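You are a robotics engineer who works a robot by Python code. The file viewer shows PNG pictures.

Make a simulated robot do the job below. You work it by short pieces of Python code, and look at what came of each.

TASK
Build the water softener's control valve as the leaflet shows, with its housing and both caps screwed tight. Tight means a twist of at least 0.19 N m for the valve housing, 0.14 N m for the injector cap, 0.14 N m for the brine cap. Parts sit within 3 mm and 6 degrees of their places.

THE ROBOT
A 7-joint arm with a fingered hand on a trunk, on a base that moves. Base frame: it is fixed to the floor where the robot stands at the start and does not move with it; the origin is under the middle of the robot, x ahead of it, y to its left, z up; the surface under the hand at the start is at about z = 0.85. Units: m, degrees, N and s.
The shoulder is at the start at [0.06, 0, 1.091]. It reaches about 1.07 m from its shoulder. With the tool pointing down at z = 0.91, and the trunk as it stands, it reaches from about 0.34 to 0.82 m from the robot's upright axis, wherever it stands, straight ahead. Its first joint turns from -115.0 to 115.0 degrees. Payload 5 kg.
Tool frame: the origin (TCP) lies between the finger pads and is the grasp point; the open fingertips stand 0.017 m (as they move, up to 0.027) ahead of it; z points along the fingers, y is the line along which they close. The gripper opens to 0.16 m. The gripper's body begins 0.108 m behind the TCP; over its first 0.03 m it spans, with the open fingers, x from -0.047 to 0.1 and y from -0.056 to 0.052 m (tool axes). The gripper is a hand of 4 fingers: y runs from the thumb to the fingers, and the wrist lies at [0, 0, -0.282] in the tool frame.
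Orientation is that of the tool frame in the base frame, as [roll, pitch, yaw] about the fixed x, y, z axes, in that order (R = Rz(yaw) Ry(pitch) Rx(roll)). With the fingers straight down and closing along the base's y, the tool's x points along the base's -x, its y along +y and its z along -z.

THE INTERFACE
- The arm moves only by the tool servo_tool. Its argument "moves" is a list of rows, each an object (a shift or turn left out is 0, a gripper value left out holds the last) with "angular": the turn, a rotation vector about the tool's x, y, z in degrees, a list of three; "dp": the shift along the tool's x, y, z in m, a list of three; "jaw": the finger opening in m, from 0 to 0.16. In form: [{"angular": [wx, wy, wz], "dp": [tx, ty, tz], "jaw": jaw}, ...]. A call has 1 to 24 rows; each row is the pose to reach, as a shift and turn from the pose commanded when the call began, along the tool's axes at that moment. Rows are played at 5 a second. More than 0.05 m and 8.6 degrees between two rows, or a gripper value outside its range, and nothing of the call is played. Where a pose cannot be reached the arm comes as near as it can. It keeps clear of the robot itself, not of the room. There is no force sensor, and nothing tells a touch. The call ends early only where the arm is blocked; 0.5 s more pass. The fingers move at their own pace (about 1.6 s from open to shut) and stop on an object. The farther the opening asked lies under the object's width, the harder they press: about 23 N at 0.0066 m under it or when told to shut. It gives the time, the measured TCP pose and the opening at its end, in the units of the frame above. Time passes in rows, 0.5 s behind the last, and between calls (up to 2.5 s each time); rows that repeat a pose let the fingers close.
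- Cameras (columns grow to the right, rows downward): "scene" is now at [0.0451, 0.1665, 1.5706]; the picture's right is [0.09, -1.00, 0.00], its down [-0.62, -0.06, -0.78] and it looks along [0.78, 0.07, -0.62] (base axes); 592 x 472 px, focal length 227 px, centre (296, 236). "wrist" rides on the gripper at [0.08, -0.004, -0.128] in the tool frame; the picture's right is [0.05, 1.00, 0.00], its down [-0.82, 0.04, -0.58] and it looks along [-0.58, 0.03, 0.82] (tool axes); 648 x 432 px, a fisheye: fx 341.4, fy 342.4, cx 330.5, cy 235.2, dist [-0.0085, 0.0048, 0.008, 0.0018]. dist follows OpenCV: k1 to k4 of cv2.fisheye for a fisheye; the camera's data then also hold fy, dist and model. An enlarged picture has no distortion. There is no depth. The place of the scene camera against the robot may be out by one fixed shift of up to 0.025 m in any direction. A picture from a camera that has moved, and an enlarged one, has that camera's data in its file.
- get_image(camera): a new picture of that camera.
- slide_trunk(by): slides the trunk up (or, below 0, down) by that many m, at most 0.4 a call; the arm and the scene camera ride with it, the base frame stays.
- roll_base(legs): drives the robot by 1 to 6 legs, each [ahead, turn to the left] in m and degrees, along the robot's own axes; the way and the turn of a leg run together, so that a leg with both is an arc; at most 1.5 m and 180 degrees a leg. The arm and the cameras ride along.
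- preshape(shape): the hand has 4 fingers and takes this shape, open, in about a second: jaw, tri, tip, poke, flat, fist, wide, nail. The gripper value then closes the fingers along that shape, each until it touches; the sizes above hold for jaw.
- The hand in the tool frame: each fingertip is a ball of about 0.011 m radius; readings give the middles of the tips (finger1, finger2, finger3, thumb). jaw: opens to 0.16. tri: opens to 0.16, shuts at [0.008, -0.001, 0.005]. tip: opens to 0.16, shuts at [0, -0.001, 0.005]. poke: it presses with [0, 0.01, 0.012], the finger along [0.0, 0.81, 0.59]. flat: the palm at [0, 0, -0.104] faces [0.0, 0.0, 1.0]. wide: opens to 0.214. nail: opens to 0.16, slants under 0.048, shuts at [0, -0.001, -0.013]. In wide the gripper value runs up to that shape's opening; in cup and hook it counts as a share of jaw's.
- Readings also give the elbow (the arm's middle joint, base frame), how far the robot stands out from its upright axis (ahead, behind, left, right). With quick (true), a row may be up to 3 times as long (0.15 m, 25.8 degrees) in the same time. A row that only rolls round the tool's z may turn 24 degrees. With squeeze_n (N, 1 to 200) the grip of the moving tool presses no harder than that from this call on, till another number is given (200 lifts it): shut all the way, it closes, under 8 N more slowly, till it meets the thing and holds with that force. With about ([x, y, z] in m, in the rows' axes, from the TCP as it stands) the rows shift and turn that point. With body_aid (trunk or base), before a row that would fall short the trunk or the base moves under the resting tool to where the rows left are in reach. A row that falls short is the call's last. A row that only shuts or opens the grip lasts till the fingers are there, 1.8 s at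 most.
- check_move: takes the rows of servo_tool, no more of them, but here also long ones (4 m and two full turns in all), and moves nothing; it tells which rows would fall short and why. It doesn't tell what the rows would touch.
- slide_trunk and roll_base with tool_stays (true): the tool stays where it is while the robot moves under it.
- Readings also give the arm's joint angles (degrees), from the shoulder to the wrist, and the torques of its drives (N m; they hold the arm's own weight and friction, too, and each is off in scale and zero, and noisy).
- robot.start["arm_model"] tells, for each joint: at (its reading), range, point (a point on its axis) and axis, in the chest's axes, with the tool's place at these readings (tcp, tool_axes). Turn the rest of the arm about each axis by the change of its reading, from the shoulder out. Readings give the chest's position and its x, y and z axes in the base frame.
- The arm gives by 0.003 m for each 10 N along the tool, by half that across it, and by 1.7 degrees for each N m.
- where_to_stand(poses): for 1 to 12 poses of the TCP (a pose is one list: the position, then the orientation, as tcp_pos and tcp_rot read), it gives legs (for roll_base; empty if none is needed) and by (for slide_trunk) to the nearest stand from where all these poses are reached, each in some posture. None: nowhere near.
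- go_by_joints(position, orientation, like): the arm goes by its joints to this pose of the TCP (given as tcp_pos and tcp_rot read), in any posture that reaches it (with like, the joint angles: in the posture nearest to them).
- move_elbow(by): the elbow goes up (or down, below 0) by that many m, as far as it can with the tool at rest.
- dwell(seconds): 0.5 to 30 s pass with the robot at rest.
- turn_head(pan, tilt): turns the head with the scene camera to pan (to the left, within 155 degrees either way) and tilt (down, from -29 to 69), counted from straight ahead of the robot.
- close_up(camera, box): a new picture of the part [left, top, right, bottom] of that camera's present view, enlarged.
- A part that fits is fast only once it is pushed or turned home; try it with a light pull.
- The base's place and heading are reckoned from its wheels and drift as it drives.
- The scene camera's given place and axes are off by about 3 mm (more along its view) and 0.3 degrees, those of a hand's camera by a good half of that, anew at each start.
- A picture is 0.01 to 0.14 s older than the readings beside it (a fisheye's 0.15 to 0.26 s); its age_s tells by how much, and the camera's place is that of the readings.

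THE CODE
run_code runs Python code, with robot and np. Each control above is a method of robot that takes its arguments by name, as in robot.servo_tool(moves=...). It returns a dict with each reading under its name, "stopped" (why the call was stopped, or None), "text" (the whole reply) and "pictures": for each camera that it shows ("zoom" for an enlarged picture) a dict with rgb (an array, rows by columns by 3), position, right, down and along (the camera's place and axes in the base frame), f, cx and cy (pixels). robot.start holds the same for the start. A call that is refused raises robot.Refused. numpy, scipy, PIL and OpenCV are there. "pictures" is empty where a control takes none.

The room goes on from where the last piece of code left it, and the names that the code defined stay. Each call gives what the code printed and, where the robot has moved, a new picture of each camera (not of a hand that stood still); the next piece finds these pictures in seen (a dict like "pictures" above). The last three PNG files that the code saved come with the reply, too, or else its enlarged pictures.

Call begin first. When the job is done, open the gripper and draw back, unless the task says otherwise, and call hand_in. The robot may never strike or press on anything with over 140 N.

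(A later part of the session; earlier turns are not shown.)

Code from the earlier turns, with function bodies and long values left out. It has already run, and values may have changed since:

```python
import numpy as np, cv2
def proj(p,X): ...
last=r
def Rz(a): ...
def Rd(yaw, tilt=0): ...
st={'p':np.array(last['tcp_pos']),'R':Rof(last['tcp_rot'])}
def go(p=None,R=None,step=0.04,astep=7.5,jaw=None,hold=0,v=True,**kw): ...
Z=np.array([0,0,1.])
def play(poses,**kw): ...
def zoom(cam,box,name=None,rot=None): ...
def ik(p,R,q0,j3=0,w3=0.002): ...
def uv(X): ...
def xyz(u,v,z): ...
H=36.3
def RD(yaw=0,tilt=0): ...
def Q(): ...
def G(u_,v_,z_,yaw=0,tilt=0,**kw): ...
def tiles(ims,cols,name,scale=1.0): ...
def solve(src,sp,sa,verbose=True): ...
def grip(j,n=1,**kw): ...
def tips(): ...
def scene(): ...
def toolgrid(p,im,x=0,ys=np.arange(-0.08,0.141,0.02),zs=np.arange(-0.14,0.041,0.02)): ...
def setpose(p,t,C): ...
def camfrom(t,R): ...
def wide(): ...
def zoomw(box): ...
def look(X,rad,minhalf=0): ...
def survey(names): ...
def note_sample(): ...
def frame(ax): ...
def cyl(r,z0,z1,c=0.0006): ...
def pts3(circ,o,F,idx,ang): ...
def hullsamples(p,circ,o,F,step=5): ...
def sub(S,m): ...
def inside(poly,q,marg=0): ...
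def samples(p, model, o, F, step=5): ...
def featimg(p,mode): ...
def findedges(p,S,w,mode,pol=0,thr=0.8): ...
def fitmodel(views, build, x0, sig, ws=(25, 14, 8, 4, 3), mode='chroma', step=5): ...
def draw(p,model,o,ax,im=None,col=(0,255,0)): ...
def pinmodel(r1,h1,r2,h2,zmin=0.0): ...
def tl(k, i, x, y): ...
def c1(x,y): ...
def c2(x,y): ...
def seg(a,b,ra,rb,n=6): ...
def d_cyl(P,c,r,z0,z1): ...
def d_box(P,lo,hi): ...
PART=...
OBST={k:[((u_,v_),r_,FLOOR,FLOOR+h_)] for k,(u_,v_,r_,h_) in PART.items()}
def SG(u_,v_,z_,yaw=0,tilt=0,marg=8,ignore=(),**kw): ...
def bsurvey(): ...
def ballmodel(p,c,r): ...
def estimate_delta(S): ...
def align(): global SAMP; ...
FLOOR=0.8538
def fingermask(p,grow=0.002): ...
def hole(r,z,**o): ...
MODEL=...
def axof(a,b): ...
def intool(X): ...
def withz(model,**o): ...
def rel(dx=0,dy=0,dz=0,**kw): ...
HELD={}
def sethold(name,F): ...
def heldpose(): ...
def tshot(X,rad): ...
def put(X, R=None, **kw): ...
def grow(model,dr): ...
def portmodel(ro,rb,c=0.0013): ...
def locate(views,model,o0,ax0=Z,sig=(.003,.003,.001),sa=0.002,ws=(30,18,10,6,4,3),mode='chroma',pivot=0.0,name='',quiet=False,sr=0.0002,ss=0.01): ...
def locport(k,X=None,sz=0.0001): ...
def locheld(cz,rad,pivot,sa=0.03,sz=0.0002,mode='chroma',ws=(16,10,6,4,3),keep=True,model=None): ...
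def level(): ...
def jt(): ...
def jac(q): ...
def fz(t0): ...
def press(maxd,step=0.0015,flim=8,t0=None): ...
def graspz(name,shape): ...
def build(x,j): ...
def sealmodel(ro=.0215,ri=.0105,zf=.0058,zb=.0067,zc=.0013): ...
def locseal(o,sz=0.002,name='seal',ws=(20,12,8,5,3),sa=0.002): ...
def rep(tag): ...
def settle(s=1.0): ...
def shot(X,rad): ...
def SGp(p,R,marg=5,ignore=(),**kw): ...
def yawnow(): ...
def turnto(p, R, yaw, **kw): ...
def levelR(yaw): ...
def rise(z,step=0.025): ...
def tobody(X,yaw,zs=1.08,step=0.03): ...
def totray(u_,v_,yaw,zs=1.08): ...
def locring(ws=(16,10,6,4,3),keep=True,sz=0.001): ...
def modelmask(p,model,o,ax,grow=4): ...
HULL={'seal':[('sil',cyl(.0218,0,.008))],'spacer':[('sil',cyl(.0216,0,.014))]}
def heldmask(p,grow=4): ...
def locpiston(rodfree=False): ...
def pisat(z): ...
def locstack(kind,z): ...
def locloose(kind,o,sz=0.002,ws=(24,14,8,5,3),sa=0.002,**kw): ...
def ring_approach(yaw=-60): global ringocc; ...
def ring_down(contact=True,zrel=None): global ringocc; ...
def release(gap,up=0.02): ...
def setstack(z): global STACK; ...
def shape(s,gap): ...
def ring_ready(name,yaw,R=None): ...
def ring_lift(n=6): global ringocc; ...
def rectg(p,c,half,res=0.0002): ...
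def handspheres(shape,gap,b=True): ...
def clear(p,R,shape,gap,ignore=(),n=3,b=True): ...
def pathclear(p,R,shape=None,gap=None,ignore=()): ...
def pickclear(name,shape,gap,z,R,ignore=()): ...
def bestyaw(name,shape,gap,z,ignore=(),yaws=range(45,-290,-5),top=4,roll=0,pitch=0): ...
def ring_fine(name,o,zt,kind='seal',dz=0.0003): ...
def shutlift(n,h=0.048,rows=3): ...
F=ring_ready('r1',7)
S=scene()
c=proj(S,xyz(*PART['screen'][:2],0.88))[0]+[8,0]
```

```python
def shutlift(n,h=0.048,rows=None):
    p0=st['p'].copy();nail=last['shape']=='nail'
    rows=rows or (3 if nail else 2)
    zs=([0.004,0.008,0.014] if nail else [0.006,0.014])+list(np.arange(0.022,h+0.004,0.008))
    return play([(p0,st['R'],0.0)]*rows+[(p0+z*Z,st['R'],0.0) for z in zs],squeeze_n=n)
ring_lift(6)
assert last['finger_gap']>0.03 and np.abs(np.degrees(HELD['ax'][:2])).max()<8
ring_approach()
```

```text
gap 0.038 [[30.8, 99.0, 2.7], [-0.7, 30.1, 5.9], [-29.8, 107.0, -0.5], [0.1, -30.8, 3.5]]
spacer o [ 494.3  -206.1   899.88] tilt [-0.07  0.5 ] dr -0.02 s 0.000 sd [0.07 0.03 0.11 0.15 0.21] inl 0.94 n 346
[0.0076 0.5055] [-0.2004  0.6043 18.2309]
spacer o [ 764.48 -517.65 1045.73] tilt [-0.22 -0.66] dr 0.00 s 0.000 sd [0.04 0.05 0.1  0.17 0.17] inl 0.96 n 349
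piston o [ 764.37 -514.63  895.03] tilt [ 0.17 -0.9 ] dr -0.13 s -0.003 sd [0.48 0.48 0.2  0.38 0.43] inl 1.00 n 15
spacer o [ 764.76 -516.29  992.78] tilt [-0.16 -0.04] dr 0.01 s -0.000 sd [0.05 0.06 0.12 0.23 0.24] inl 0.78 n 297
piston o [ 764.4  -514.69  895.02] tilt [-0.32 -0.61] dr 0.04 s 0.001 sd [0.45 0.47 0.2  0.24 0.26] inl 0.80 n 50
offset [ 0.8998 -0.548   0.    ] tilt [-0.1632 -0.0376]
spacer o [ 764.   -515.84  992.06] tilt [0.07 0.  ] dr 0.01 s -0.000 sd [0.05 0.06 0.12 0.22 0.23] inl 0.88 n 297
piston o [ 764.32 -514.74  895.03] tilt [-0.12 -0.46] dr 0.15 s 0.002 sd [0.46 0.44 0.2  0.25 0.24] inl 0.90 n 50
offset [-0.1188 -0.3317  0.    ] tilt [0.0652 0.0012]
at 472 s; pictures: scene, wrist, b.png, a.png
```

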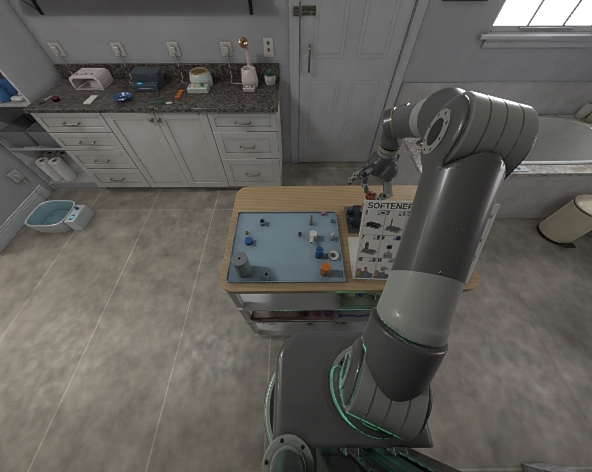

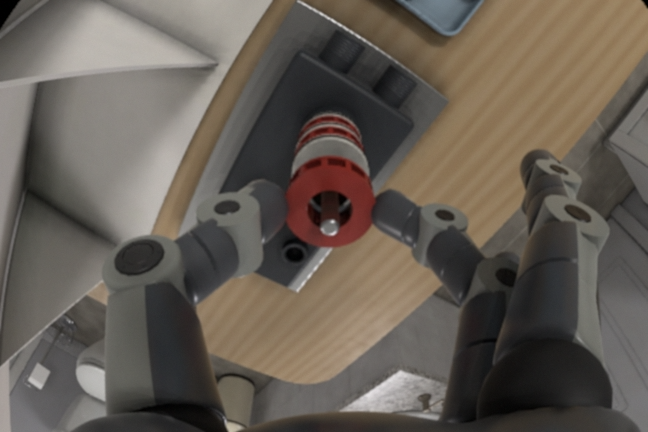

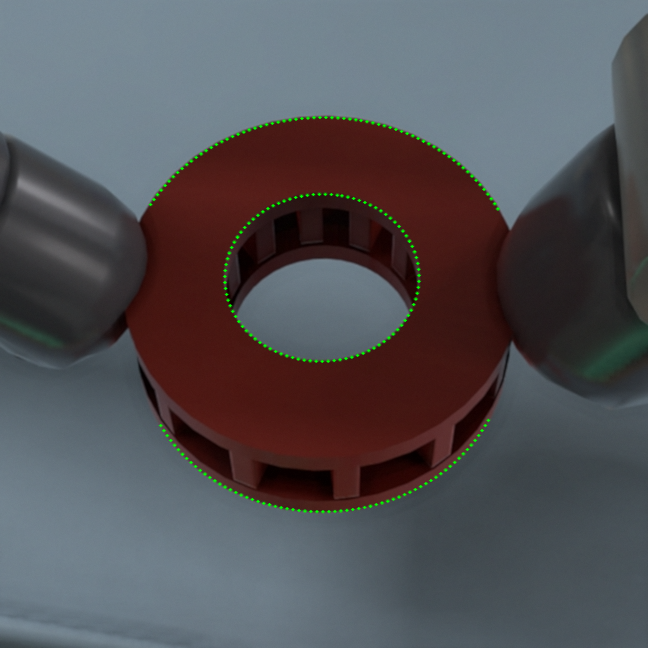

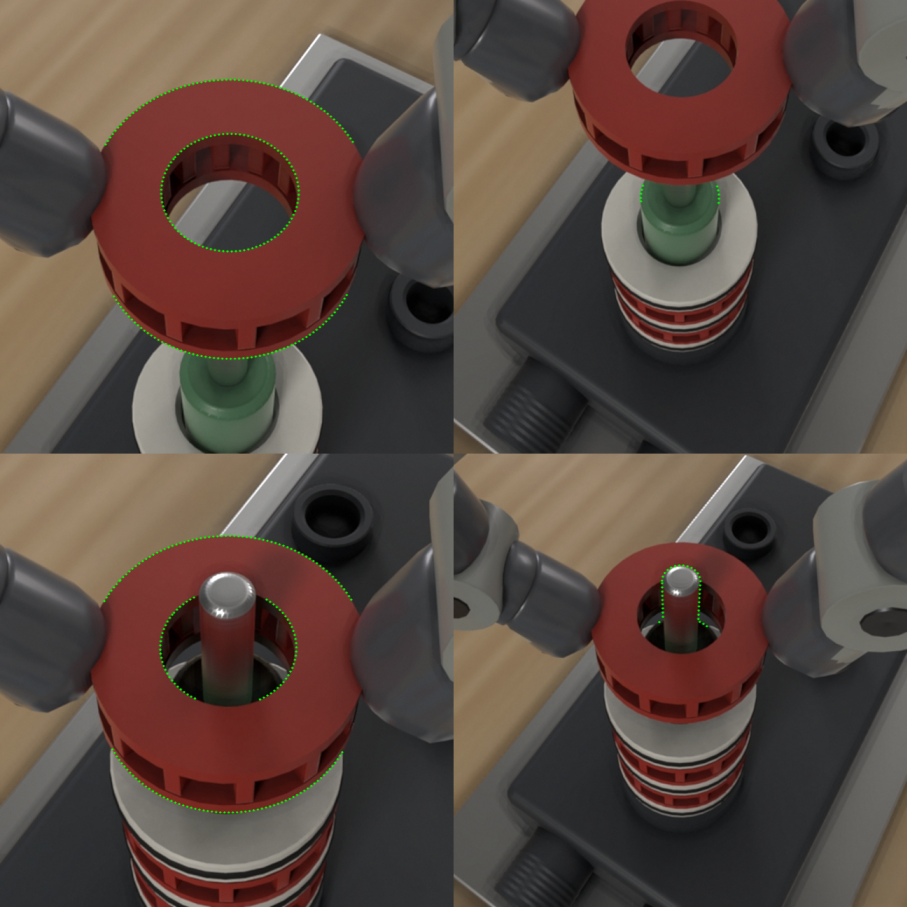

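```python
F=ring_down();release(0.054);setstack(0.981);rise(1.08)
for pitch in (-15,-10,-5,0,5,10,15):
    print(pitch,bestyaw('s1','nail',0.048,FLOOR-.0012,yaws=list(range(-60,-125,-2))+list(range(-235,-290,-2)),pitch=pitch,top=2))
print('no elbow',bestyaw('s1','nail',0.048,FLOOR-.0012,ignore=('elbow','barb'),yaws=range(-50,-100,-2)))
print('no elbow,bcap',bestyaw('s1','nail',0.048,FLOOR-.0012,ignore=('elbow','barb','bcap'),yaws=range(-50,-100,-2)))
```

```text
z 0.987 F 0.3
z 0.984 F 0.5
z 0.978 F 0.9
spacer o [ 764.06 -515.95  977.85] tilt [-0.14  0.91] dr 0.00 s -0.000 sd [0.04 0.06 0.12 0.37 0.37] inl 0.97 n 230
slip [-0.1248 -0.0002  0.1547] [0.4529 0.1612]
F 0.0
down 1.0  zerr -1.2  F -0.2 gap 0.0386
down 2.0  zerr 0.4  F 0.4 gap 0.0382
down 3.0  zerr 0.9  F 1.1 gap 0.0382
down 4.0  zerr 1.2  F 2.5 gap 0.0382
down 5.0  zerr 1.7  F 4.7 gap 0.0382
contact z 967.4 expected 967.0
-15 [(-9.3, -251, 'rimN', 'f3b'), (-15.1, -281, 'orange', 'f2')]
-10 [(-8.9, -96, 'leaf', 'palm'), (-9.5, -251, 'rimN', 'f3b')]
-5 [(-1.6, -100, 'orange', 'th'), (-7.2, -78, 'cups', 'f3b')]
0 [(-2.2, -84, 'throat', 'f2'), (-13.5, -241, 'leaf', 'cam')]
5 [(-1.1, -84, 'throat', 'f3b'), (-13.6, -237, 'leaf', 'f1')]
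10 [(-1.9, -86, 'rimR', 'f3b'), (-14.4, -237, 'leaf', 'palm')]
15 [(-2.1, -86, 'orange', 'th'), (-12.4, -124, 'rimR', 'f1b')]
no elbow [(-2.2, -84, 'throat', 'f2'), (-6.6, -62, 'rimR', 'th')]
no elbow,bcap [(-2.2, -84, 'throat', 'f2'), (-6.6, -62, 'rimR', 'th')]
at 483 s; pictures: scene, wrist, 786_zoom.png
```

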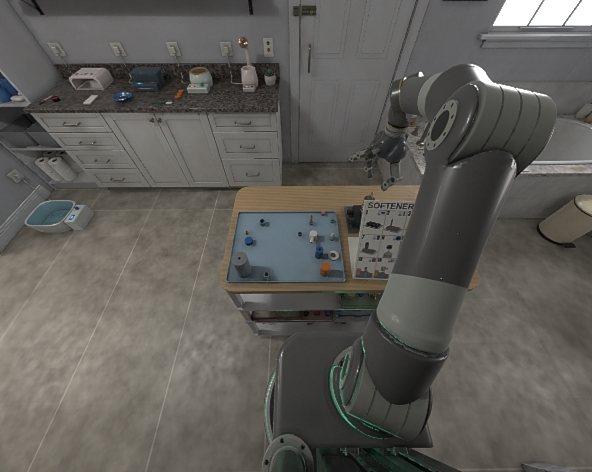

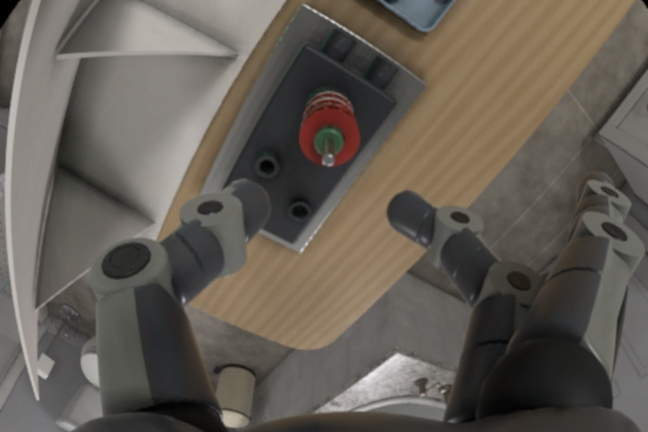

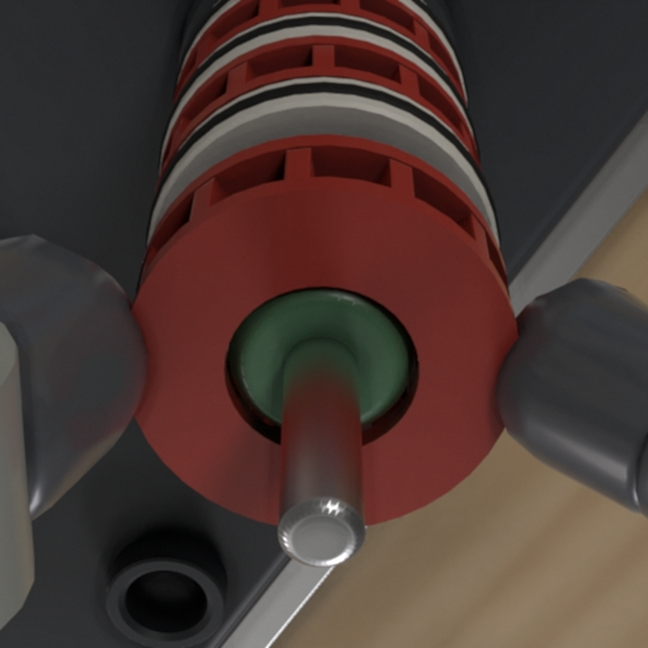

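```python
u_,v_=PART['s1'][:2]
def allclear(u_,v_,z,R,shape,gap,g2,ignore,lim=8):
    D={}
    for dz,g,b in ((0,gap,False),(0,g2,False),(0.015,gap,False),(0.015,g2,True),(0.03,gap,True),(0.06,gap,True),(0.1,gap,True),(0.15,gap,True),(0.2,gap,True),(0.25,gap,True)):
        for c in clear(xyz(u_,v_,z+dz),R,shape,g,ignore,8,b):
            if c[0]<lim and c[0]<D.get(c[1],(99,))[0]: D[c[1]]=(c[0],c[2],dz)
    return D
for yaw in (-70,-78,-84,-90,-96,-102,-110):
    print(yaw,'nail',allclear(u_,v_,FLOOR-.0012,RD(yaw),'nail',.048,.034,('s1',)))
print('tip',allclear(u_,v_,FLOOR+.018,RD(-90),'tip',.05,.038,('s1',)))
for du,dv in ((-0.012,0.0),(-0.012,0.008),(-0.02,0.008)):
    for yaw in (-84,-90,-96): print(du,dv,yaw,allclear(u_+du,v_+dv,FLOOR-.0012,RD(yaw),'nail',.048,.034,('s1',)))
```

```text
-70 nail {'elbow': (-16.7, 'f1', 0), 'throat': (-6.1, 'f3b', 0.015), 'rimR': (-1.2, 'th', 0), 'barb': (0.9, 'f1b', 0.015), 'leaf': (6.5, 'palm', 0), 'cups': (-6.6, 'f3b', 0.015)}
-78 nail {'elbow': (-2.4, 'f1', 0), 'throat': (-5.7, 'f3b', 0.015), 'cups': (-6.8, 'f3b', 0.015), 'rimR': (6.1, 'th', 0)}
-84 nail {'throat': (-2.2, 'f2', 0), 'cups': (-1.3, 'f3b', 0.015), 'rimR': (0.4, 'f3b', 0.015), 'elbow': (7.9, 'f1b', 0.015)}
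-90 nail {'rimR': (-9.5, 'f3b', 0.015), 'throat': (-5.3, 'f2', 0), 'cups': (-1.5, 'f2', 0), 'orange': (6.9, 'th', 0)}
-96 nail {'throat': (-4.6, 'f2', 0), 'rimR': (-6.7, 'f3b', 0.015), 'cups': (-1.1, 'f2', 0), 'orange': (-0.9, 'th', 0)}
-102 nail {'orange': (-8.9, 'th', 0), 'throat': (-1.9, 'f1b', 0.015), 'cups': (-3.4, 'f1b', 0.015), 'rimR': (2.4, 'f3b', 0.015)}
-110 nail {'orange': (-18.0, 'th', 0), 'throat': (-7.3, 'f1b', 0.015), 'rimR': (-0.5, 'f2', 0), 'cups': (-8.0, 'f1b', 0.015), 'leaf': (1.4, 'f3b', 0.2)}
tip {'throat': (4.4, 'f2', 0), 'rimR': (7.9, 'f3b', 0.015)}
-0.012 0.0 -84 {'throat': (-2.8, 'f3b', 0.015), 'rimR': (0.4, 'f3b', 0.015), 'cups': (-5.4, 'f3b', 0.015), 'elbow': (6.6, 'f1', 0)}
-0.012 0.0 -90 {'rimR': (-9.5, 'f3b', 0.015), 'throat': (5.0, 'f2', 0), 'cups': (4.6, 'f3b', 0.015)}
-0.012 0.0 -96 {'rimR': (-6.7, 'f3b', 0.015), 'orange': (1.1, 'th', 0), 'throat': (3.2, 'f1b', 0.015), 'cups': (0.6, 'f1b', 0.015)}
-0.012 0.008 -84 {'throat': (-10.7, 'f3b', 0.015), 'elbow': (-1.3, 'f1', 0), 'cups': (-13.4, 'f3b', 0.015), 'orange': (6.4, 'th', 0)}
-0.012 0.008 -90 {'rimR': (-1.5, 'f3b', 0.015), 'throat': (-0.7, 'f3b', 0.015), 'orange': (0.0, 'th', 0), 'cups': (-3.4, 'f3b', 0.015)}
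-0.012 0.008 -96 {'rimR': (-11.1, 'f3b', 0.015), 'orange': (-6.8, 'th', 0), 'throat': (5.4, 'f2', 0), 'cups': (6.7, 'f3b', 0.015)}
-0.02 0.008 -84 {'throat': (-12.0, 'f3', 0), 'cups': (-10.6, 'f3b', 0.015), 'elbow': (-2.1, 'f1', 0), 'orange': (6.3, 'th', 0)}
-0.02 0.008 -90 {'throat': (-1.2, 'f3', 0), 'rimR': (-1.5, 'f3b', 0.015), 'cups': (-3.0, 'f3b', 0.015), 'orange': (0.8, 'th', 0)}
-0.02 0.008 -96 {'rimR': (-11.1, 'f3b', 0.015), 'orange': (-5.2, 'th', 0), 'cups': (7.6, 'f3b', 0.015)}
at 483 s; pictures: none, as the robot has not moved
```

```python
for du in (-0.012,-0.015,-0.018,-0.022):
    print(du,allclear(u_+du,v_,FLOOR-.0012,RD(-90),'nail',.048,.034,('s1',),lim=12))
for uu in (u_-0.010,u_-0.020,u_-0.030): print(uu,clear(xyz(uu,v_,FLOOR+.0195),RD(-90),'tip',0.07,('s1',),5,b=False))
totray(u_-0.01,v_+0.03,-90,zs=1.10);shape('tip',0.07)
SG(u_-0.010,v_,1.05,-90,marg=5,v=False)
SG(u_-0.010,v_,FLOOR+0.05,-90,marg=5,ignore=('s1',),step=0.02);Q();tips()
F=locloose('seal',xyz(u_,v_,FLOOR+.0007));print(intool(F['o'])*1000)
S=scene();c=proj(S,xyz(u_,v_,0.9))[0]+[8,0]
tiles([zoom('scene',[c[0]-45,c[1]-55,c[0]+55,c[1]+30])['rgb']]+F['vis'],2,'a.png')
```

```text
-0.012 {'rimR': (-9.5, 'f3b', 0.015), 'throat': (5.0, 'f2', 0), 'orange': (8.0, 'th', 0), 'cups': (4.6, 'f3b', 0.015)}
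-0.015 {'rimR': (-9.5, 'f3b', 0.015), 'throat': (7.0, 'f3', 0), 'orange': (8.2, 'th', 0), 'cups': (5.0, 'f3b', 0.015)}
-0.018 {'rimR': (-9.5, 'f3b', 0.015), 'throat': (6.8, 'f3', 0), 'cups': (4.9, 'f3b', 0.015), 'orange': (8.5, 'th', 0)}
-0.022 {'rimR': (-9.5, 'f3b', 0.015), 'cups': (4.8, 'f3b', 0.015), 'throat': (7.0, 'f3', 0), 'orange': (8.9, 'th', 0)}
0.5680066342759253 [(8.0, 'orange', 'th'), (8.8, 'throat', 'f2'), (12.3, 'rimR', 'f3'), (13.8, 'cups', 'f2'), (14.3, 'leaf', 'palm')]
0.5580066342759253 [(9.1, 'orange', 'th'), (10.1, 'throat', 'f3'), (12.3, 'rimR', 'f3'), (15.2, 'leaf', 'palm'), (19.0, 'elbow', 'f1')]
0.5480066342759253 [(7.4, 'throat', 'f3'), (10.1, 'orange', 'th'), (12.3, 'rimR', 'f3'), (14.5, 'leaf', 'palm'), (16.3, 'cups', 'f3')]
tcp [0.6769 0.039  0.9048] err mm [0.4 0.5 1. ] deg [-0.1  0.   0.1] gap 0.0691
q [7.5, 27.4, 7.5, 125.7, -15.8, 31.9, -2.1] elbow [ 0.3542 -0.3855  1.519 ]
gap 0.0691 [[30.2, 125.0, -15.2], [0.5, 45.7, 6.2], [-29.5, 124.7, -15.2], [-0.2, -47.6, 4.0]]
seal o [ 577.79 -369.03  853.97] tilt [-0.02  0.13] dr 0.01 s -0.000 sd [0.02 0.07 0.14 0.1  0.1 ] inl 0.89 n 394
[ 0.464   9.7867 49.8266]
at 492 s; pictures: scene, wrist, a.png
```

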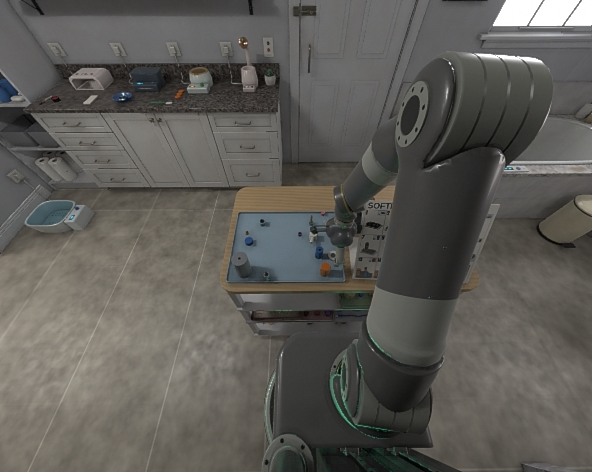

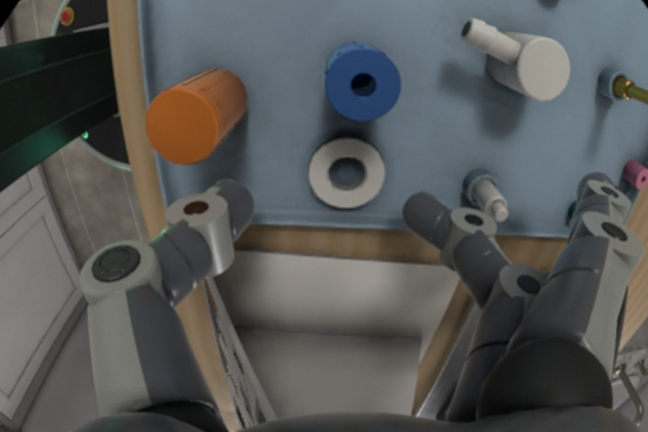

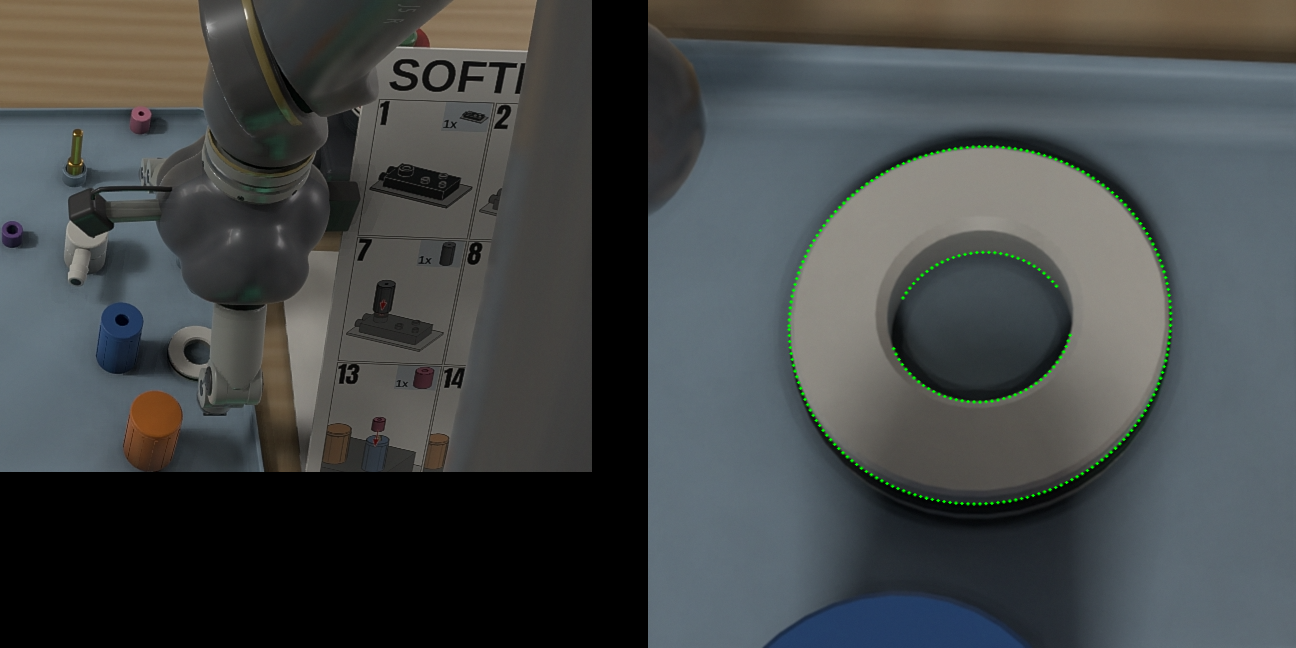

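```python
o=uv(F['o']);t0=jt()
G(o[0]-0.0105,o[1],FLOOR+0.0198,-90,step=0.006,hold=1);print(fz(t0))
G(o[0]-0.0305,o[1],FLOOR+0.0198,-90,step=0.003,hold=1)
G(o[0]-0.026,o[1],FLOOR+0.0198,-90,step=0.003,hold=1)
F=locloose('seal',xyz(o[0]-0.015,o[1],FLOOR+.0007),ws=(50,30,14,8,5,3));print(intool(F['o'])*1000)
tiles(F['vis'],1,'a.png')
```

```text
tcp [0.6768 0.04   0.8738] err mm [1.1 1.6 0.2] deg [-0.1  0.   0.1] gap 0.0691
-1.1619190651534457
tcp [0.6605 0.0259 0.8741] err mm [ 0.9 -0.7  0.5] deg [-0.1  0.  -0. ] gap 0.0691
tcp [0.6634 0.0298 0.8731] err mm [ 0.2  0.5 -0.5] deg [-0.2  0.1 -0. ] gap 0.0691
seal o [ 563.16 -368.84  854.65] tilt [-0.01  0.15] dr 0.01 s -0.000 sd [0.02 0.07 0.13 0.1  0.1 ] inl 0.87 n 386
[ 0.194  11.3638 18.9531]
at 497 s; pictures: scene, wrist, a.png
```

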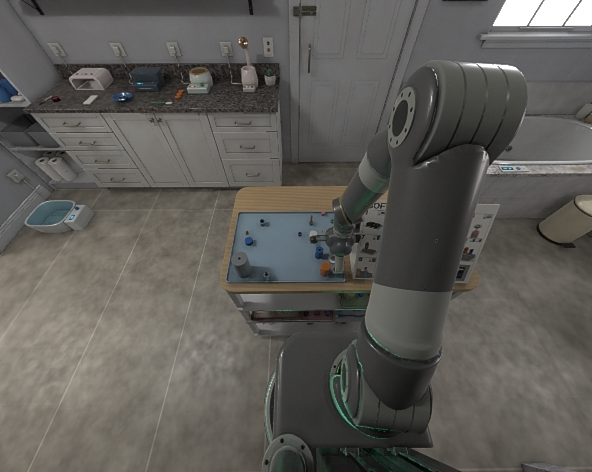

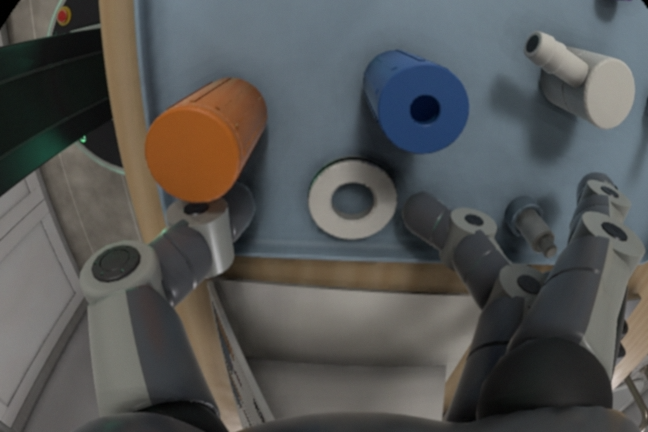

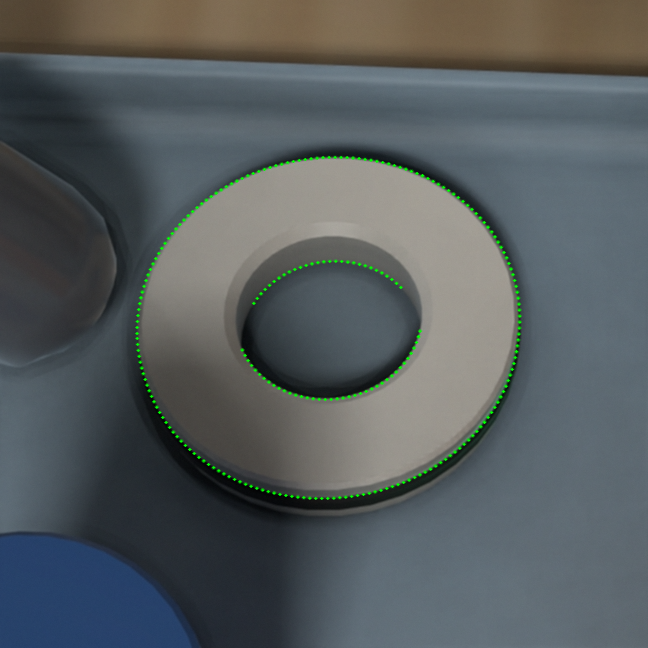

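```python
o=uv(F['o']);PART['s1']=(o[0],o[1],.0214,.008);OBST['s1']=[((o[0],o[1]),.0214,FLOOR,FLOOR+.008)]
G(o[0]-0.004,o[1],FLOOR+0.021,-90,step=0.004,v=False)
SG(o[0]-0.004,o[1]+0.003,FLOOR+0.09,-90,marg=4,ignore=('s1',),step=0.015,v=False)
SG(0.60,-0.30,1.02,-90,step=0.02)
OBST['throat']=[(PART['throat'][:2],.0071,FLOOR,FLOOR+.031),(PART['throat'][:2],.0041,FLOOR,FLOOR+.039)]
print(bestyaw('throat','tip',0.026,FLOOR+.030))
for yaw in (-80,-82,-84,-86): print(yaw,allclear(o[0],o[1],FLOOR-.0012,RD(yaw),'nail',.048,.034,('s1','throat'),lim=12),clear(xyz(o[0],o[1],FLOOR-.0012),RD(yaw),'nail',.048,('s1','throat'),3,b=False))
```

```text
tcp [0.662  0.1141 1.0209] err mm [0.8 0.7 0.9] deg [-0.2  0.1 -0. ] gap 0.0691
[(2.0, -40, 'cups', 'f2'), (2.0, -70, 'cups', 'f2'), (2.0, -95, 'cups', 'f2'), (2.0, -175, 'cups', 'f2')]
-80 {'elbow': (-2.0, 'f1', 0), 'cups': (-12.7, 'f3b', 0.015), 'rimR': (7.8, 'f3b', 0.015)} [(-2.0, 'elbow', 'f1'), (1.3, 'cups', 'f3'), (8.7, 'rimR', 'th')]
-82 {'elbow': (1.7, 'f1', 0), 'cups': (-9.3, 'f3b', 0.015), 'rimR': (4.4, 'f3b', 0.015)} [(1.7, 'elbow', 'f1'), (2.1, 'cups', 'f3'), (8.7, 'rimR', 'f3')]
-84 {'cups': (-5.8, 'f3b', 0.015), 'rimR': (1.0, 'f3b', 0.015), 'elbow': (5.5, 'f1', 0)} [(3.4, 'cups', 'f3'), (4.6, 'rimR', 'f3'), (5.5, 'elbow', 'f1')]
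-86 {'rimR': (-2.3, 'f3b', 0.015), 'cups': (-2.4, 'f3b', 0.015), 'elbow': (9.4, 'f1', 0), 'orange': (11.7, 'th', 0)} [(0.3, 'rimR', 'f3'), (5.1, 'cups', 'f3'), (9.4, 'elbow', 'f1')]
at 501 s; pictures: scene, wrist
```

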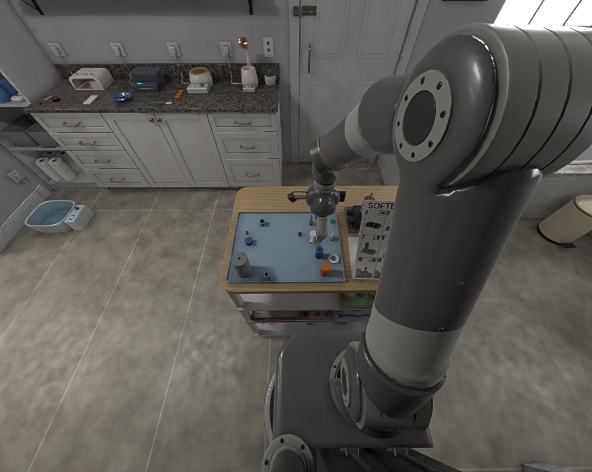

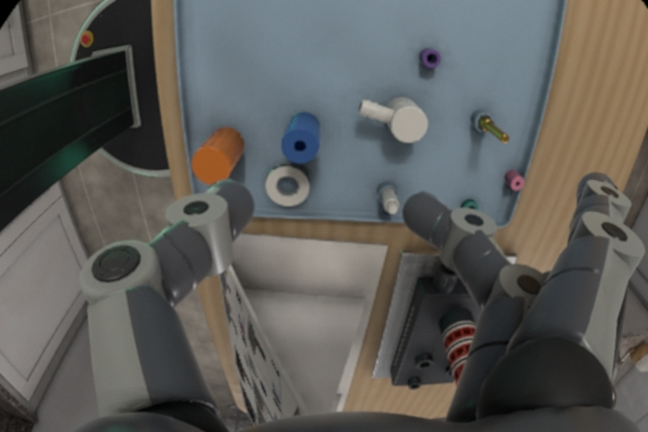

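```python
print(bestyaw('bcap','tip',0.042,FLOOR+.043))
def cylmodel(r,h,c=0.0006,rh=None,zh=None):
    m=[('sil',cyl(r,0,h,c))]
    if rh: m.append(('circ',[(rh,h if zh is None else zh)],{'mode':'gray','pol':1}))
    return m
def part_hover(name,yaw,gap,zt,sh='tip',R=None,up_=0.03,marg=3,zs=None,ignore=()):
    u_,v_,r_,h_=PART[name];R=RD(yaw) if R is None else R
    totray(u_,v_,yaw,zs=zs or max(1.02,st['p'][2]));shape(sh,gap)
    SGp(xyz(u_,v_,FLOOR+zt+up_),R,marg=marg,ignore=(name,)+tuple(ignore),step=0.03,v=False);Q()
part_hover('bcap',-50,0.042,0.043,up_=0.012)
u_,v_,r_,h_=PART['bcap']
p=shot(xyz(u_,v_,FLOOR+0.028),0.04)
def build(x,j): return cylmodel(x[2],x[3],rh=x[4]),xyz(x[0],x[1],FLOOR+0.0004),Z
F=fitmodel([p],build,[u_,v_,.01485,.049,.0046],[.003,.003,.0004,.0005,.0005],ws=(24,14,8,5,3),step=4)
print(np.round(F['x']*1000,2),F['inl'])
tiles([draw(p,*build(F['x'],0))[::-1,::-1]],1,'a.png',1.3)
```

```text
[(29.6, 45, 's1', 'th'), (21.5, 20, 's1', 'th'), (18.4, -5, 's1', 'th'), (18.4, -125, 'throat', 'f3b')]
q [6.5, 28.6, 15.0, 123.4, -23.5, 34.5, -29.3] elbow [ 0.3613 -0.3796  1.5106]
[ 578.11 -311.4    14.77   49.61    4.64] 0.8814102564102564
at 507 s; pictures: scene, wrist, a.png
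```

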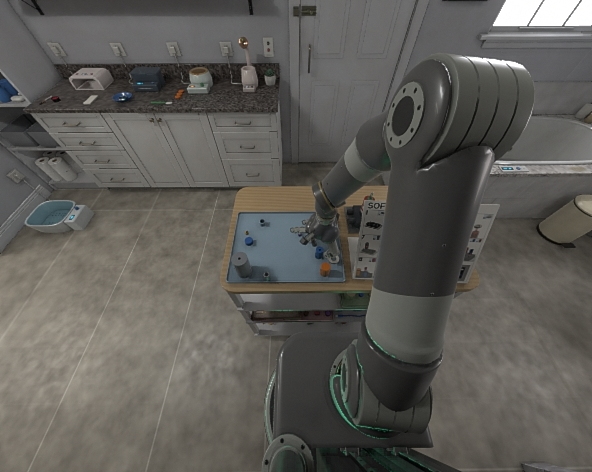

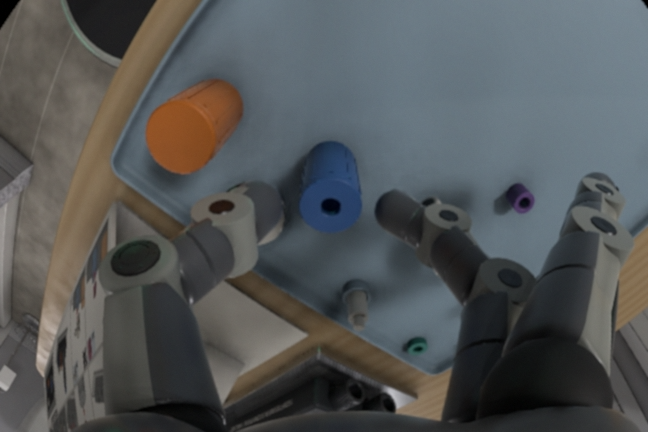

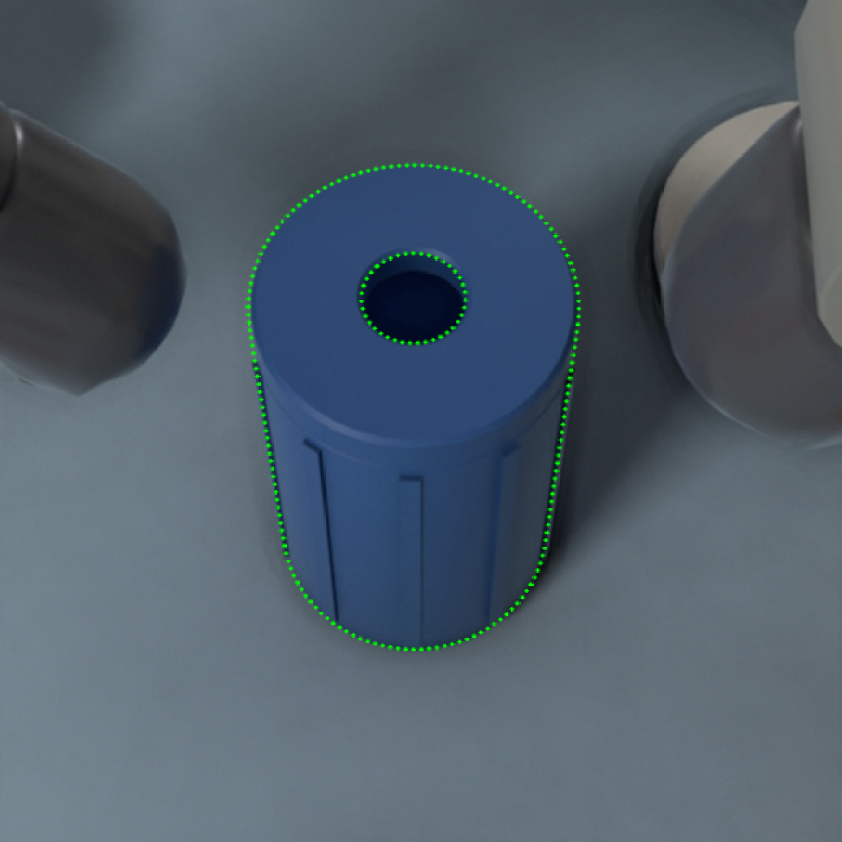

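```python
FL=0.8545
MODEL['bcap']=cylmodel(.01477,.0495,rh=.00464)
HULL['bcap']=[('sil',cyl(.0152,0,.0495))]
def locpart(name,o,sz=0.0002,ws=(20,12,8,5,3),sa=0.002,mode='chroma',model=None,rad=None,**kw):
    r_,h_=PART[name][2:];p=shot(o+h_/2*Z,rad or max(0.022,0.45*h_+r_))
    return locate(p,model or MODEL[name],o,sig=(.002,.002,sz),sa=sa,ws=ws,name=name,mode=mode,pivot=h_/2,**kw)
def part_fine(name,o,zt,R=None,model=None,mode='chroma',tol=0.0005,yoff=0.0):
    R=st['R'] if R is None else R;o=np.array([o[0],o[1],FL])
    def tcp(o): return o+(zt-0.005)*Z-R@np.array([0,yoff,0.005])
    go(tcp(o),R,step=0.007,v=False)
    for it in range(4):
        F=locpart(name,o,model=model,mode=mode);o=np.array([*F['o'][:2],FL]);e=st['R'].T@(tcp(o)-st['p']);print(e*1000)
        if (abs(e[0])<tol and abs(e[1])<tol*1.6) or it==3: break
        go(st['p']+0.8*(tcp(o)-st['p']),v=False)
    tips();tiles(F['vis'],1,'a.png');sethold(name,F);HELD['part']=name;HELD['zg']=zt-0.005
    return F
def heldfit(sa=0.05,sz=0.0004,ws=(20,12,8,5,3),mode='chroma',keep=True,model=None,extra=None,rad=None):
    name=HELD['name'];r_,h_=PART[name][2:];o,ax=heldpose();p=shot(o+h_/2*ax,rad or max(0.022,0.45*h_+r_))
    if extra is not None: p['mask']=p['mask']|modelmask(p,*extra)
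    F=locate(p,model or MODEL[name],o,ax,sig=(.001,.001,sz),sa=sa,pivot=HELD['zg'],name=name,ws=ws,mode=mode,sr=0.0001,ss=0.005)
    if keep: sethold(name,F)
    print('  in hand tilt',np.round(np.degrees((st['R'].T@F['ax'])[:2]),2),'foot',np.round(intool(F['o'])*1000,2))
    return F
def part_lift(n=8,h=0.048,mode='chroma',rows=None):
    OBST.pop(HELD['part'],None);shutlift(n,h,rows);tips();F=heldfit(mode=mode);tiles(F['vis'],1,'b.png');return F
o=xyz(*F['x'][:2],FL)
print(pickclear('bcap','tip',0.042,FL+0.045,RD(-50)),pickclear('bcap','tip',0.042,FL+0.045,RD(-40)),pickclear('bcap','tip',0.042,FL+0.045,RD(-30)))
F=part_fine('bcap',o,0.045,RD(-30))
```

```text
(7.9, 'barb', 'f2') (12.2, 'barb', 'f2') (17.6, 'barb', 'f2')
bcap o [ 577.33 -311.29  854.57] tilt [ 0.08 -0.08] dr -0.02 s -0.001 sd [0.1  0.05 0.19 0.06 0.05] inl 0.84 n 348
[ 0.728  -0.3005  0.    ]
bcap o [ 577.7  -311.32  854.59] tilt [ 0.09 -0.09] dr -0.02 s 0.000 sd [0.1  0.05 0.19 0.06 0.05] inl 0.84 n 348
[-0.1929  0.1042 -0.    ]
gap 0.0414 [[30.2, 125.0, -15.2], [-0.1, 30.8, 5.9], [-30.2, 124.4, -14.5], [-0.5, -33.5, 5.1]]
at 510 s; pictures: scene, wrist, a.png
```

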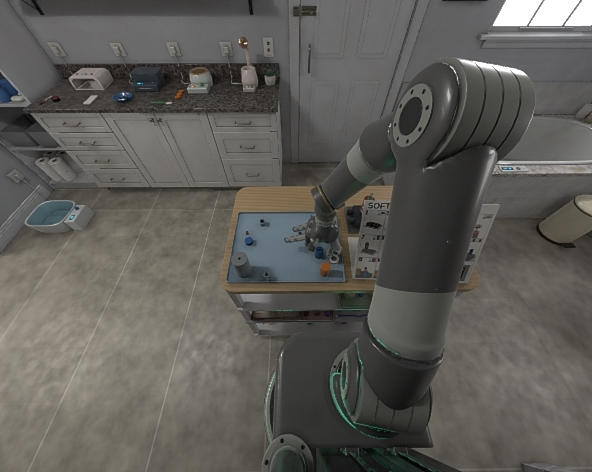

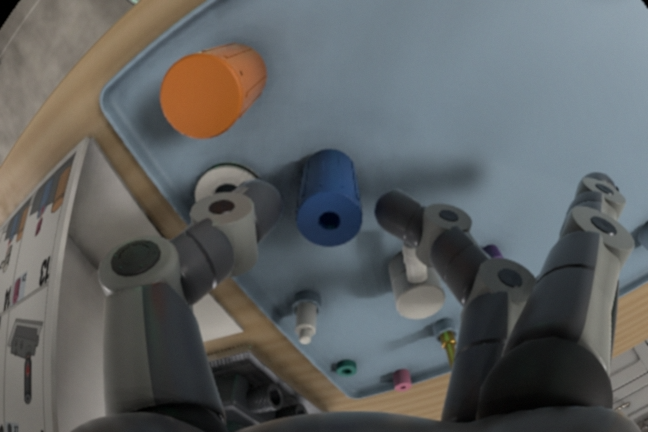

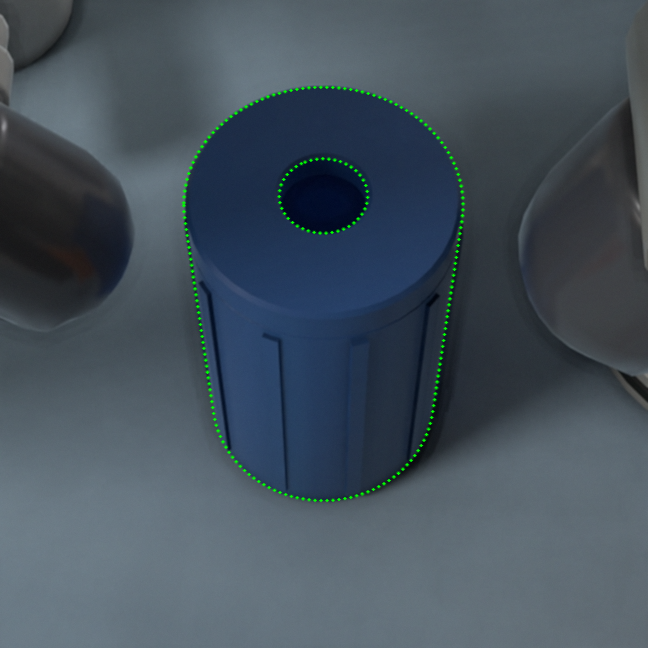

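```python
F=part_lift(8,0.06)
assert last['finger_gap']>0.02
rise(0.99)
X=xyz(0.765,-0.175,FL)
R=levelR(-30)
print(clear(X-R@HELD['o'],R,'tip',0.042))
SGp(X+0.09*Z-R@HELD['o'],R,step=0.03,v=False);SGp(X+0.01*Z-R@HELD['o'],R,step=0.02,v=False)
F=heldfit();tiles(F['vis'],1,'a.png')
```

```text
gap 0.0242 [[30.0, 95.0, 4.8], [0.1, 22.6, 5.6], [-29.7, 94.7, 5.1], [-0.4, -23.3, 4.0]]
bcap o [ 577.66 -311.71  916.98] tilt [1.04 1.08] dr -0.02 s 0.001 sd [0.18 0.09 0.31 0.09 0.07] inl 0.98 n 257
  in hand tilt [-0.36  1.46] foot [-0.35 -0.25 44.52]
[(23.2, 'cups', 'f1b'), (27.0, 'rimF', 'f1b'), (44.7, 'stem', 'th')]
bcap o [ 764.99 -175.07  864.66] tilt [0.02 0.11] dr -0.03 s 0.003 sd [0.18 0.09 0.31 0.1  0.07] inl 0.89 n 257
  in hand tilt [-0.32  1.57] foot [-0.37 -0.31 44.36]
at 520 s; pictures: scene, wrist, b.png, a.png
```

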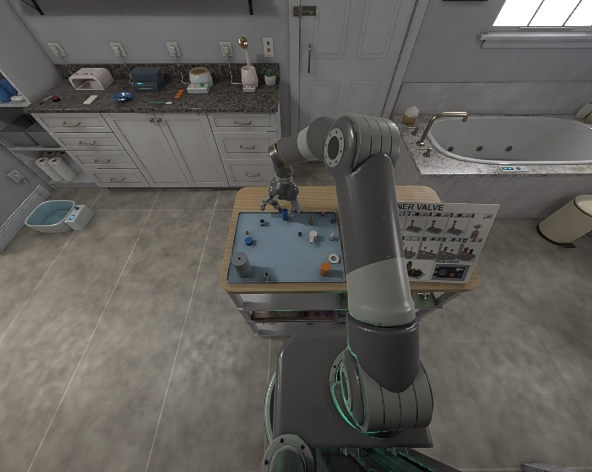

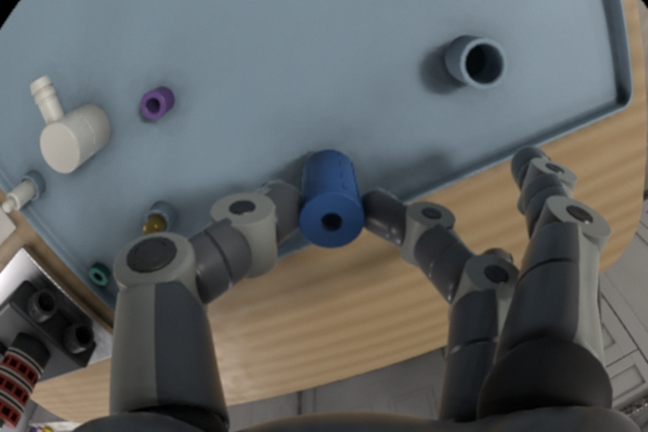

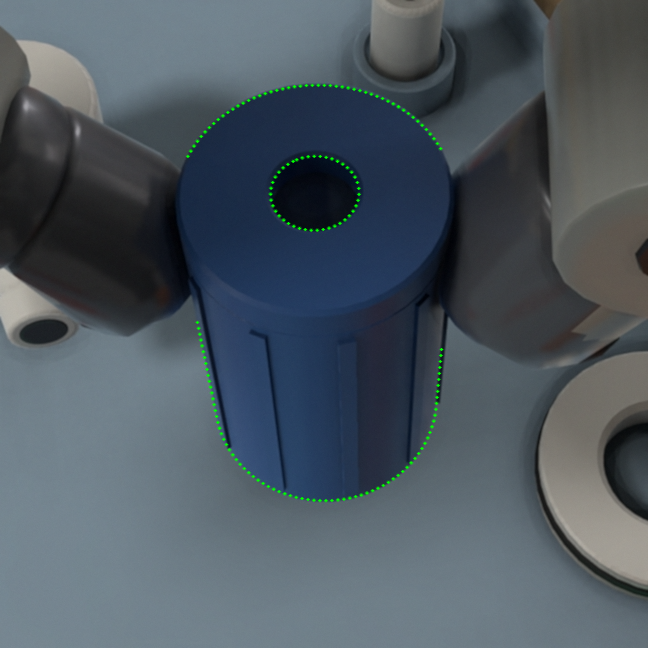

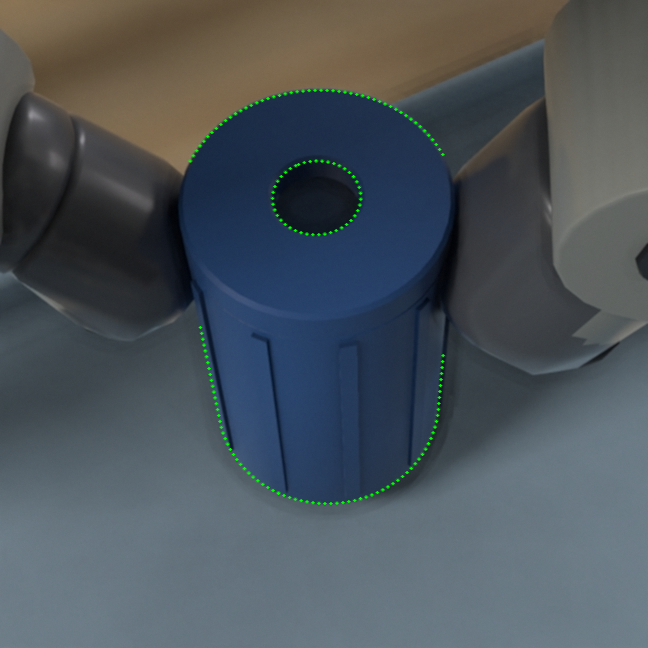

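```python
def setdown(X,gap,flim=2.5):
    name=HELD['name'];put(X+0.002*Z,level(),step=0.004,v=False);settle();t0=jt()
    press(0.006,step=0.001,flim=flim,t0=t0);go(st['p']+0.0006*Z,v=False)
    o,_=heldpose();grip(gap,2);HELD.clear()
    F=locpart(name,np.array([o[0],o[1],FL]));u_,v_,_=uv(F['o']);r_,h_=PART[name][2:]
    PART[name]=(u_,v_,r_,h_);OBST[name]=[((u_,v_),r_,FLOOR,FLOOR+h_)];tiles(F['vis'],1,'a.png')
    go(st['p']+0.04*Z,step=0.012,v=False)
setdown(X,0.044)
u_,v_=PART['s1'][:2]
for vv in (v_,-0.34,-0.32,-0.30,-0.27,-0.23):
    print(vv,clear(xyz(u_-0.085,vv,FL+0.020),RD(-90),'tip',0.15,('s1',),4,b=False))
print(ik(Rz(-H)@(xyz(u_-0.085,v_,0.874)-np.array(last['chest position'])),Rd(-90),np.array([0,25,0,130,-10,30,0.])))
```

```text
down 1.0  zerr -0.4  F 0.1 gap 0.0249
down 2.0  zerr -0.1  F -0.4 gap 0.0249
down 3.0  zerr 0.8  F 1.0 gap 0.0247
down 4.0  zerr 1.8  F 2.9 gap 0.0248
bcap o [ 765.05 -175.33  854.54] tilt [-0.07 -0.25] dr -0.05 s -0.001 sd [0.1  0.05 0.18 0.06 0.05] inl 0.93 n 347
-0.36883828279100994 [(13.6, 'rimR', 'f3'), (21.7, 'leaf', 'f3'), (33.6, 'orange', 'f1'), (37.4, 'barb', 'f1')]
-0.34 [(14.9, 'barb', 'f1'), (28.5, 'rimR', 'f3'), (29.6, 'orange', 'f2'), (36.7, 'elbow', 'f1')]
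-0.32 [(8.2, 'barb', 'f1'), (29.4, 'orange', 'f2'), (34.6, 'elbow', 'f1'), (44.2, 'cups', 'f3')]
-0.3 [(15.0, 'barb', 'f1'), (32.9, 'orange', 'f3'), (38.9, 'elbow', 'f1'), (53.2, 'cups', 'f3')]
-0.27 [(10.0, 'barb', 'f3'), (34.9, 'elbow', 'f3'), (38.9, 'orange', 'f3'), (60.8, 'rimN', 'th')]
-0.23 [(21.9, 'barb', 'f3'), (43.1, 'elbow', 'f3'), (60.8, 'rimN', 'th'), (62.4, 'orange', 'f3')]
(array([  0.726 ,  24.6101,   0.    , 140.7556,  -4.2488,  16.9147,  -4.9823]), np.float64(1.8134229306820424e-12))
at 527 s; pictures: scene, wrist, a.png
```

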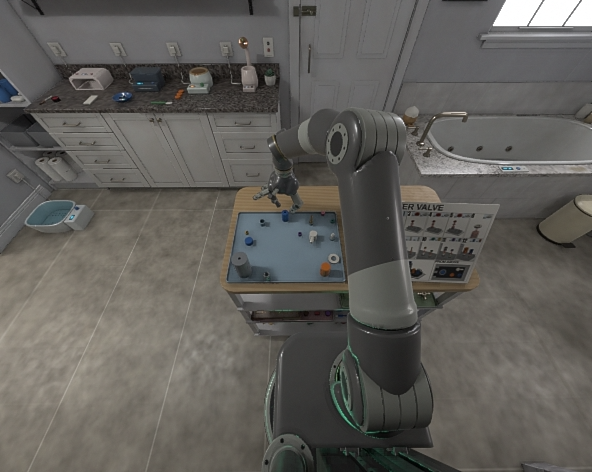

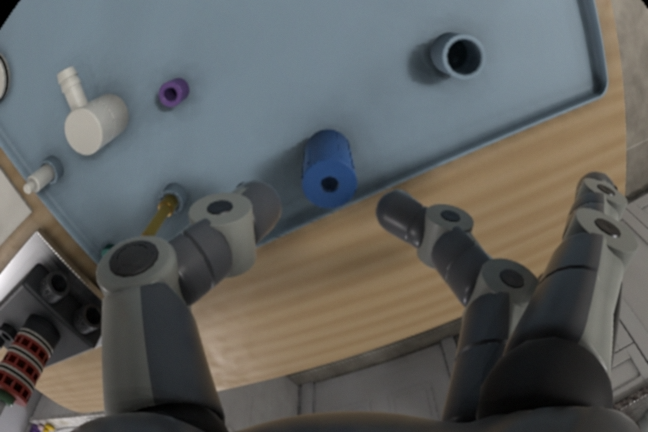

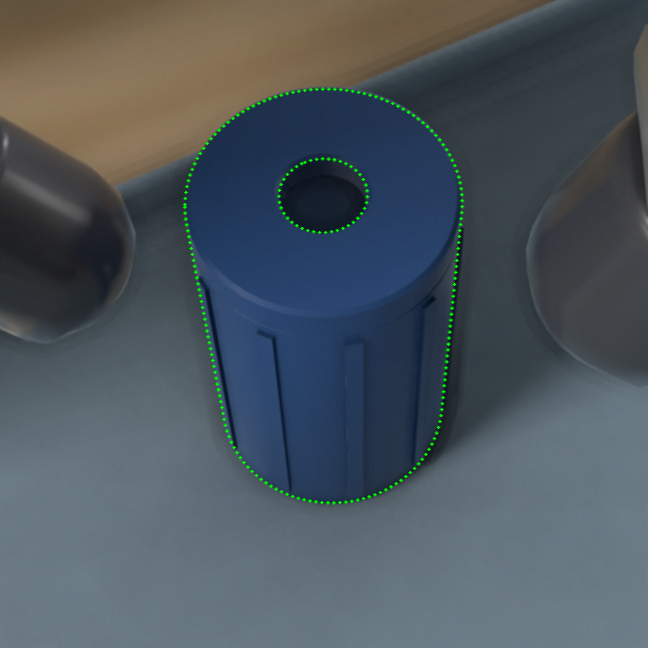

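```python
rise(1.0)
turnto(xyz(0.55,-0.25,1.0),RD(-90),-90);grip(0.145,2);tips()
yt=last['fingertips'][1][1]
SG(u_-yt,-0.30,0.96,-90,v=False);SG(u_-yt,v_,0.93,-90,step=0.02,v=False);SG(u_-yt,v_,FL+0.034,-90,step=0.012,ignore=('s1',));Q()
F=locloose('seal',xyz(u_,v_,FL));tips();print(intool(F['o'])*1000)
p=shot(F['o']+0.012*Z,0.04)
im=draw(p,*ballmodel(p,st['p']+st['R']@np.array(last['fingertips'][1]),0.010));im=draw(p,F['model'],F['o'],F['ax'],im=im)
tiles([im[::-1,::-1]],1,'a.png')
```

```text
gap 0.145 [[30.1, 123.8, -15.9], [0.5, 83.4, 7.2], [-30.4, 124.5, -14.9], [0.0, -84.5, 5.1]]
tcp [ 0.6075 -0.0122  0.8869] err mm [ 2.5  1.  -1.6] deg [-0.   0.   0.2] gap 0.145
q [6.2, 22.7, 5.7, 140.4, -12.5, 19.8, 1.2] elbow [ 0.3281 -0.3827  1.5368]
seal o [ 562.7  -369.91  855.33] tilt [-0.04  0.11] dr 0.01 s -0.000 sd [0.09 0.08 0.17 0.1  0.1 ] inl 0.81 n 251
gap 0.145 [[30.1, 123.8, -15.9], [0.5, 83.4, 7.2], [-30.4, 124.5, -14.9], [0.0, -84.5, 5.1]]
[-1.0751 82.9442 33.17  ]
at 537 s; pictures: scene, wrist, a.png
```

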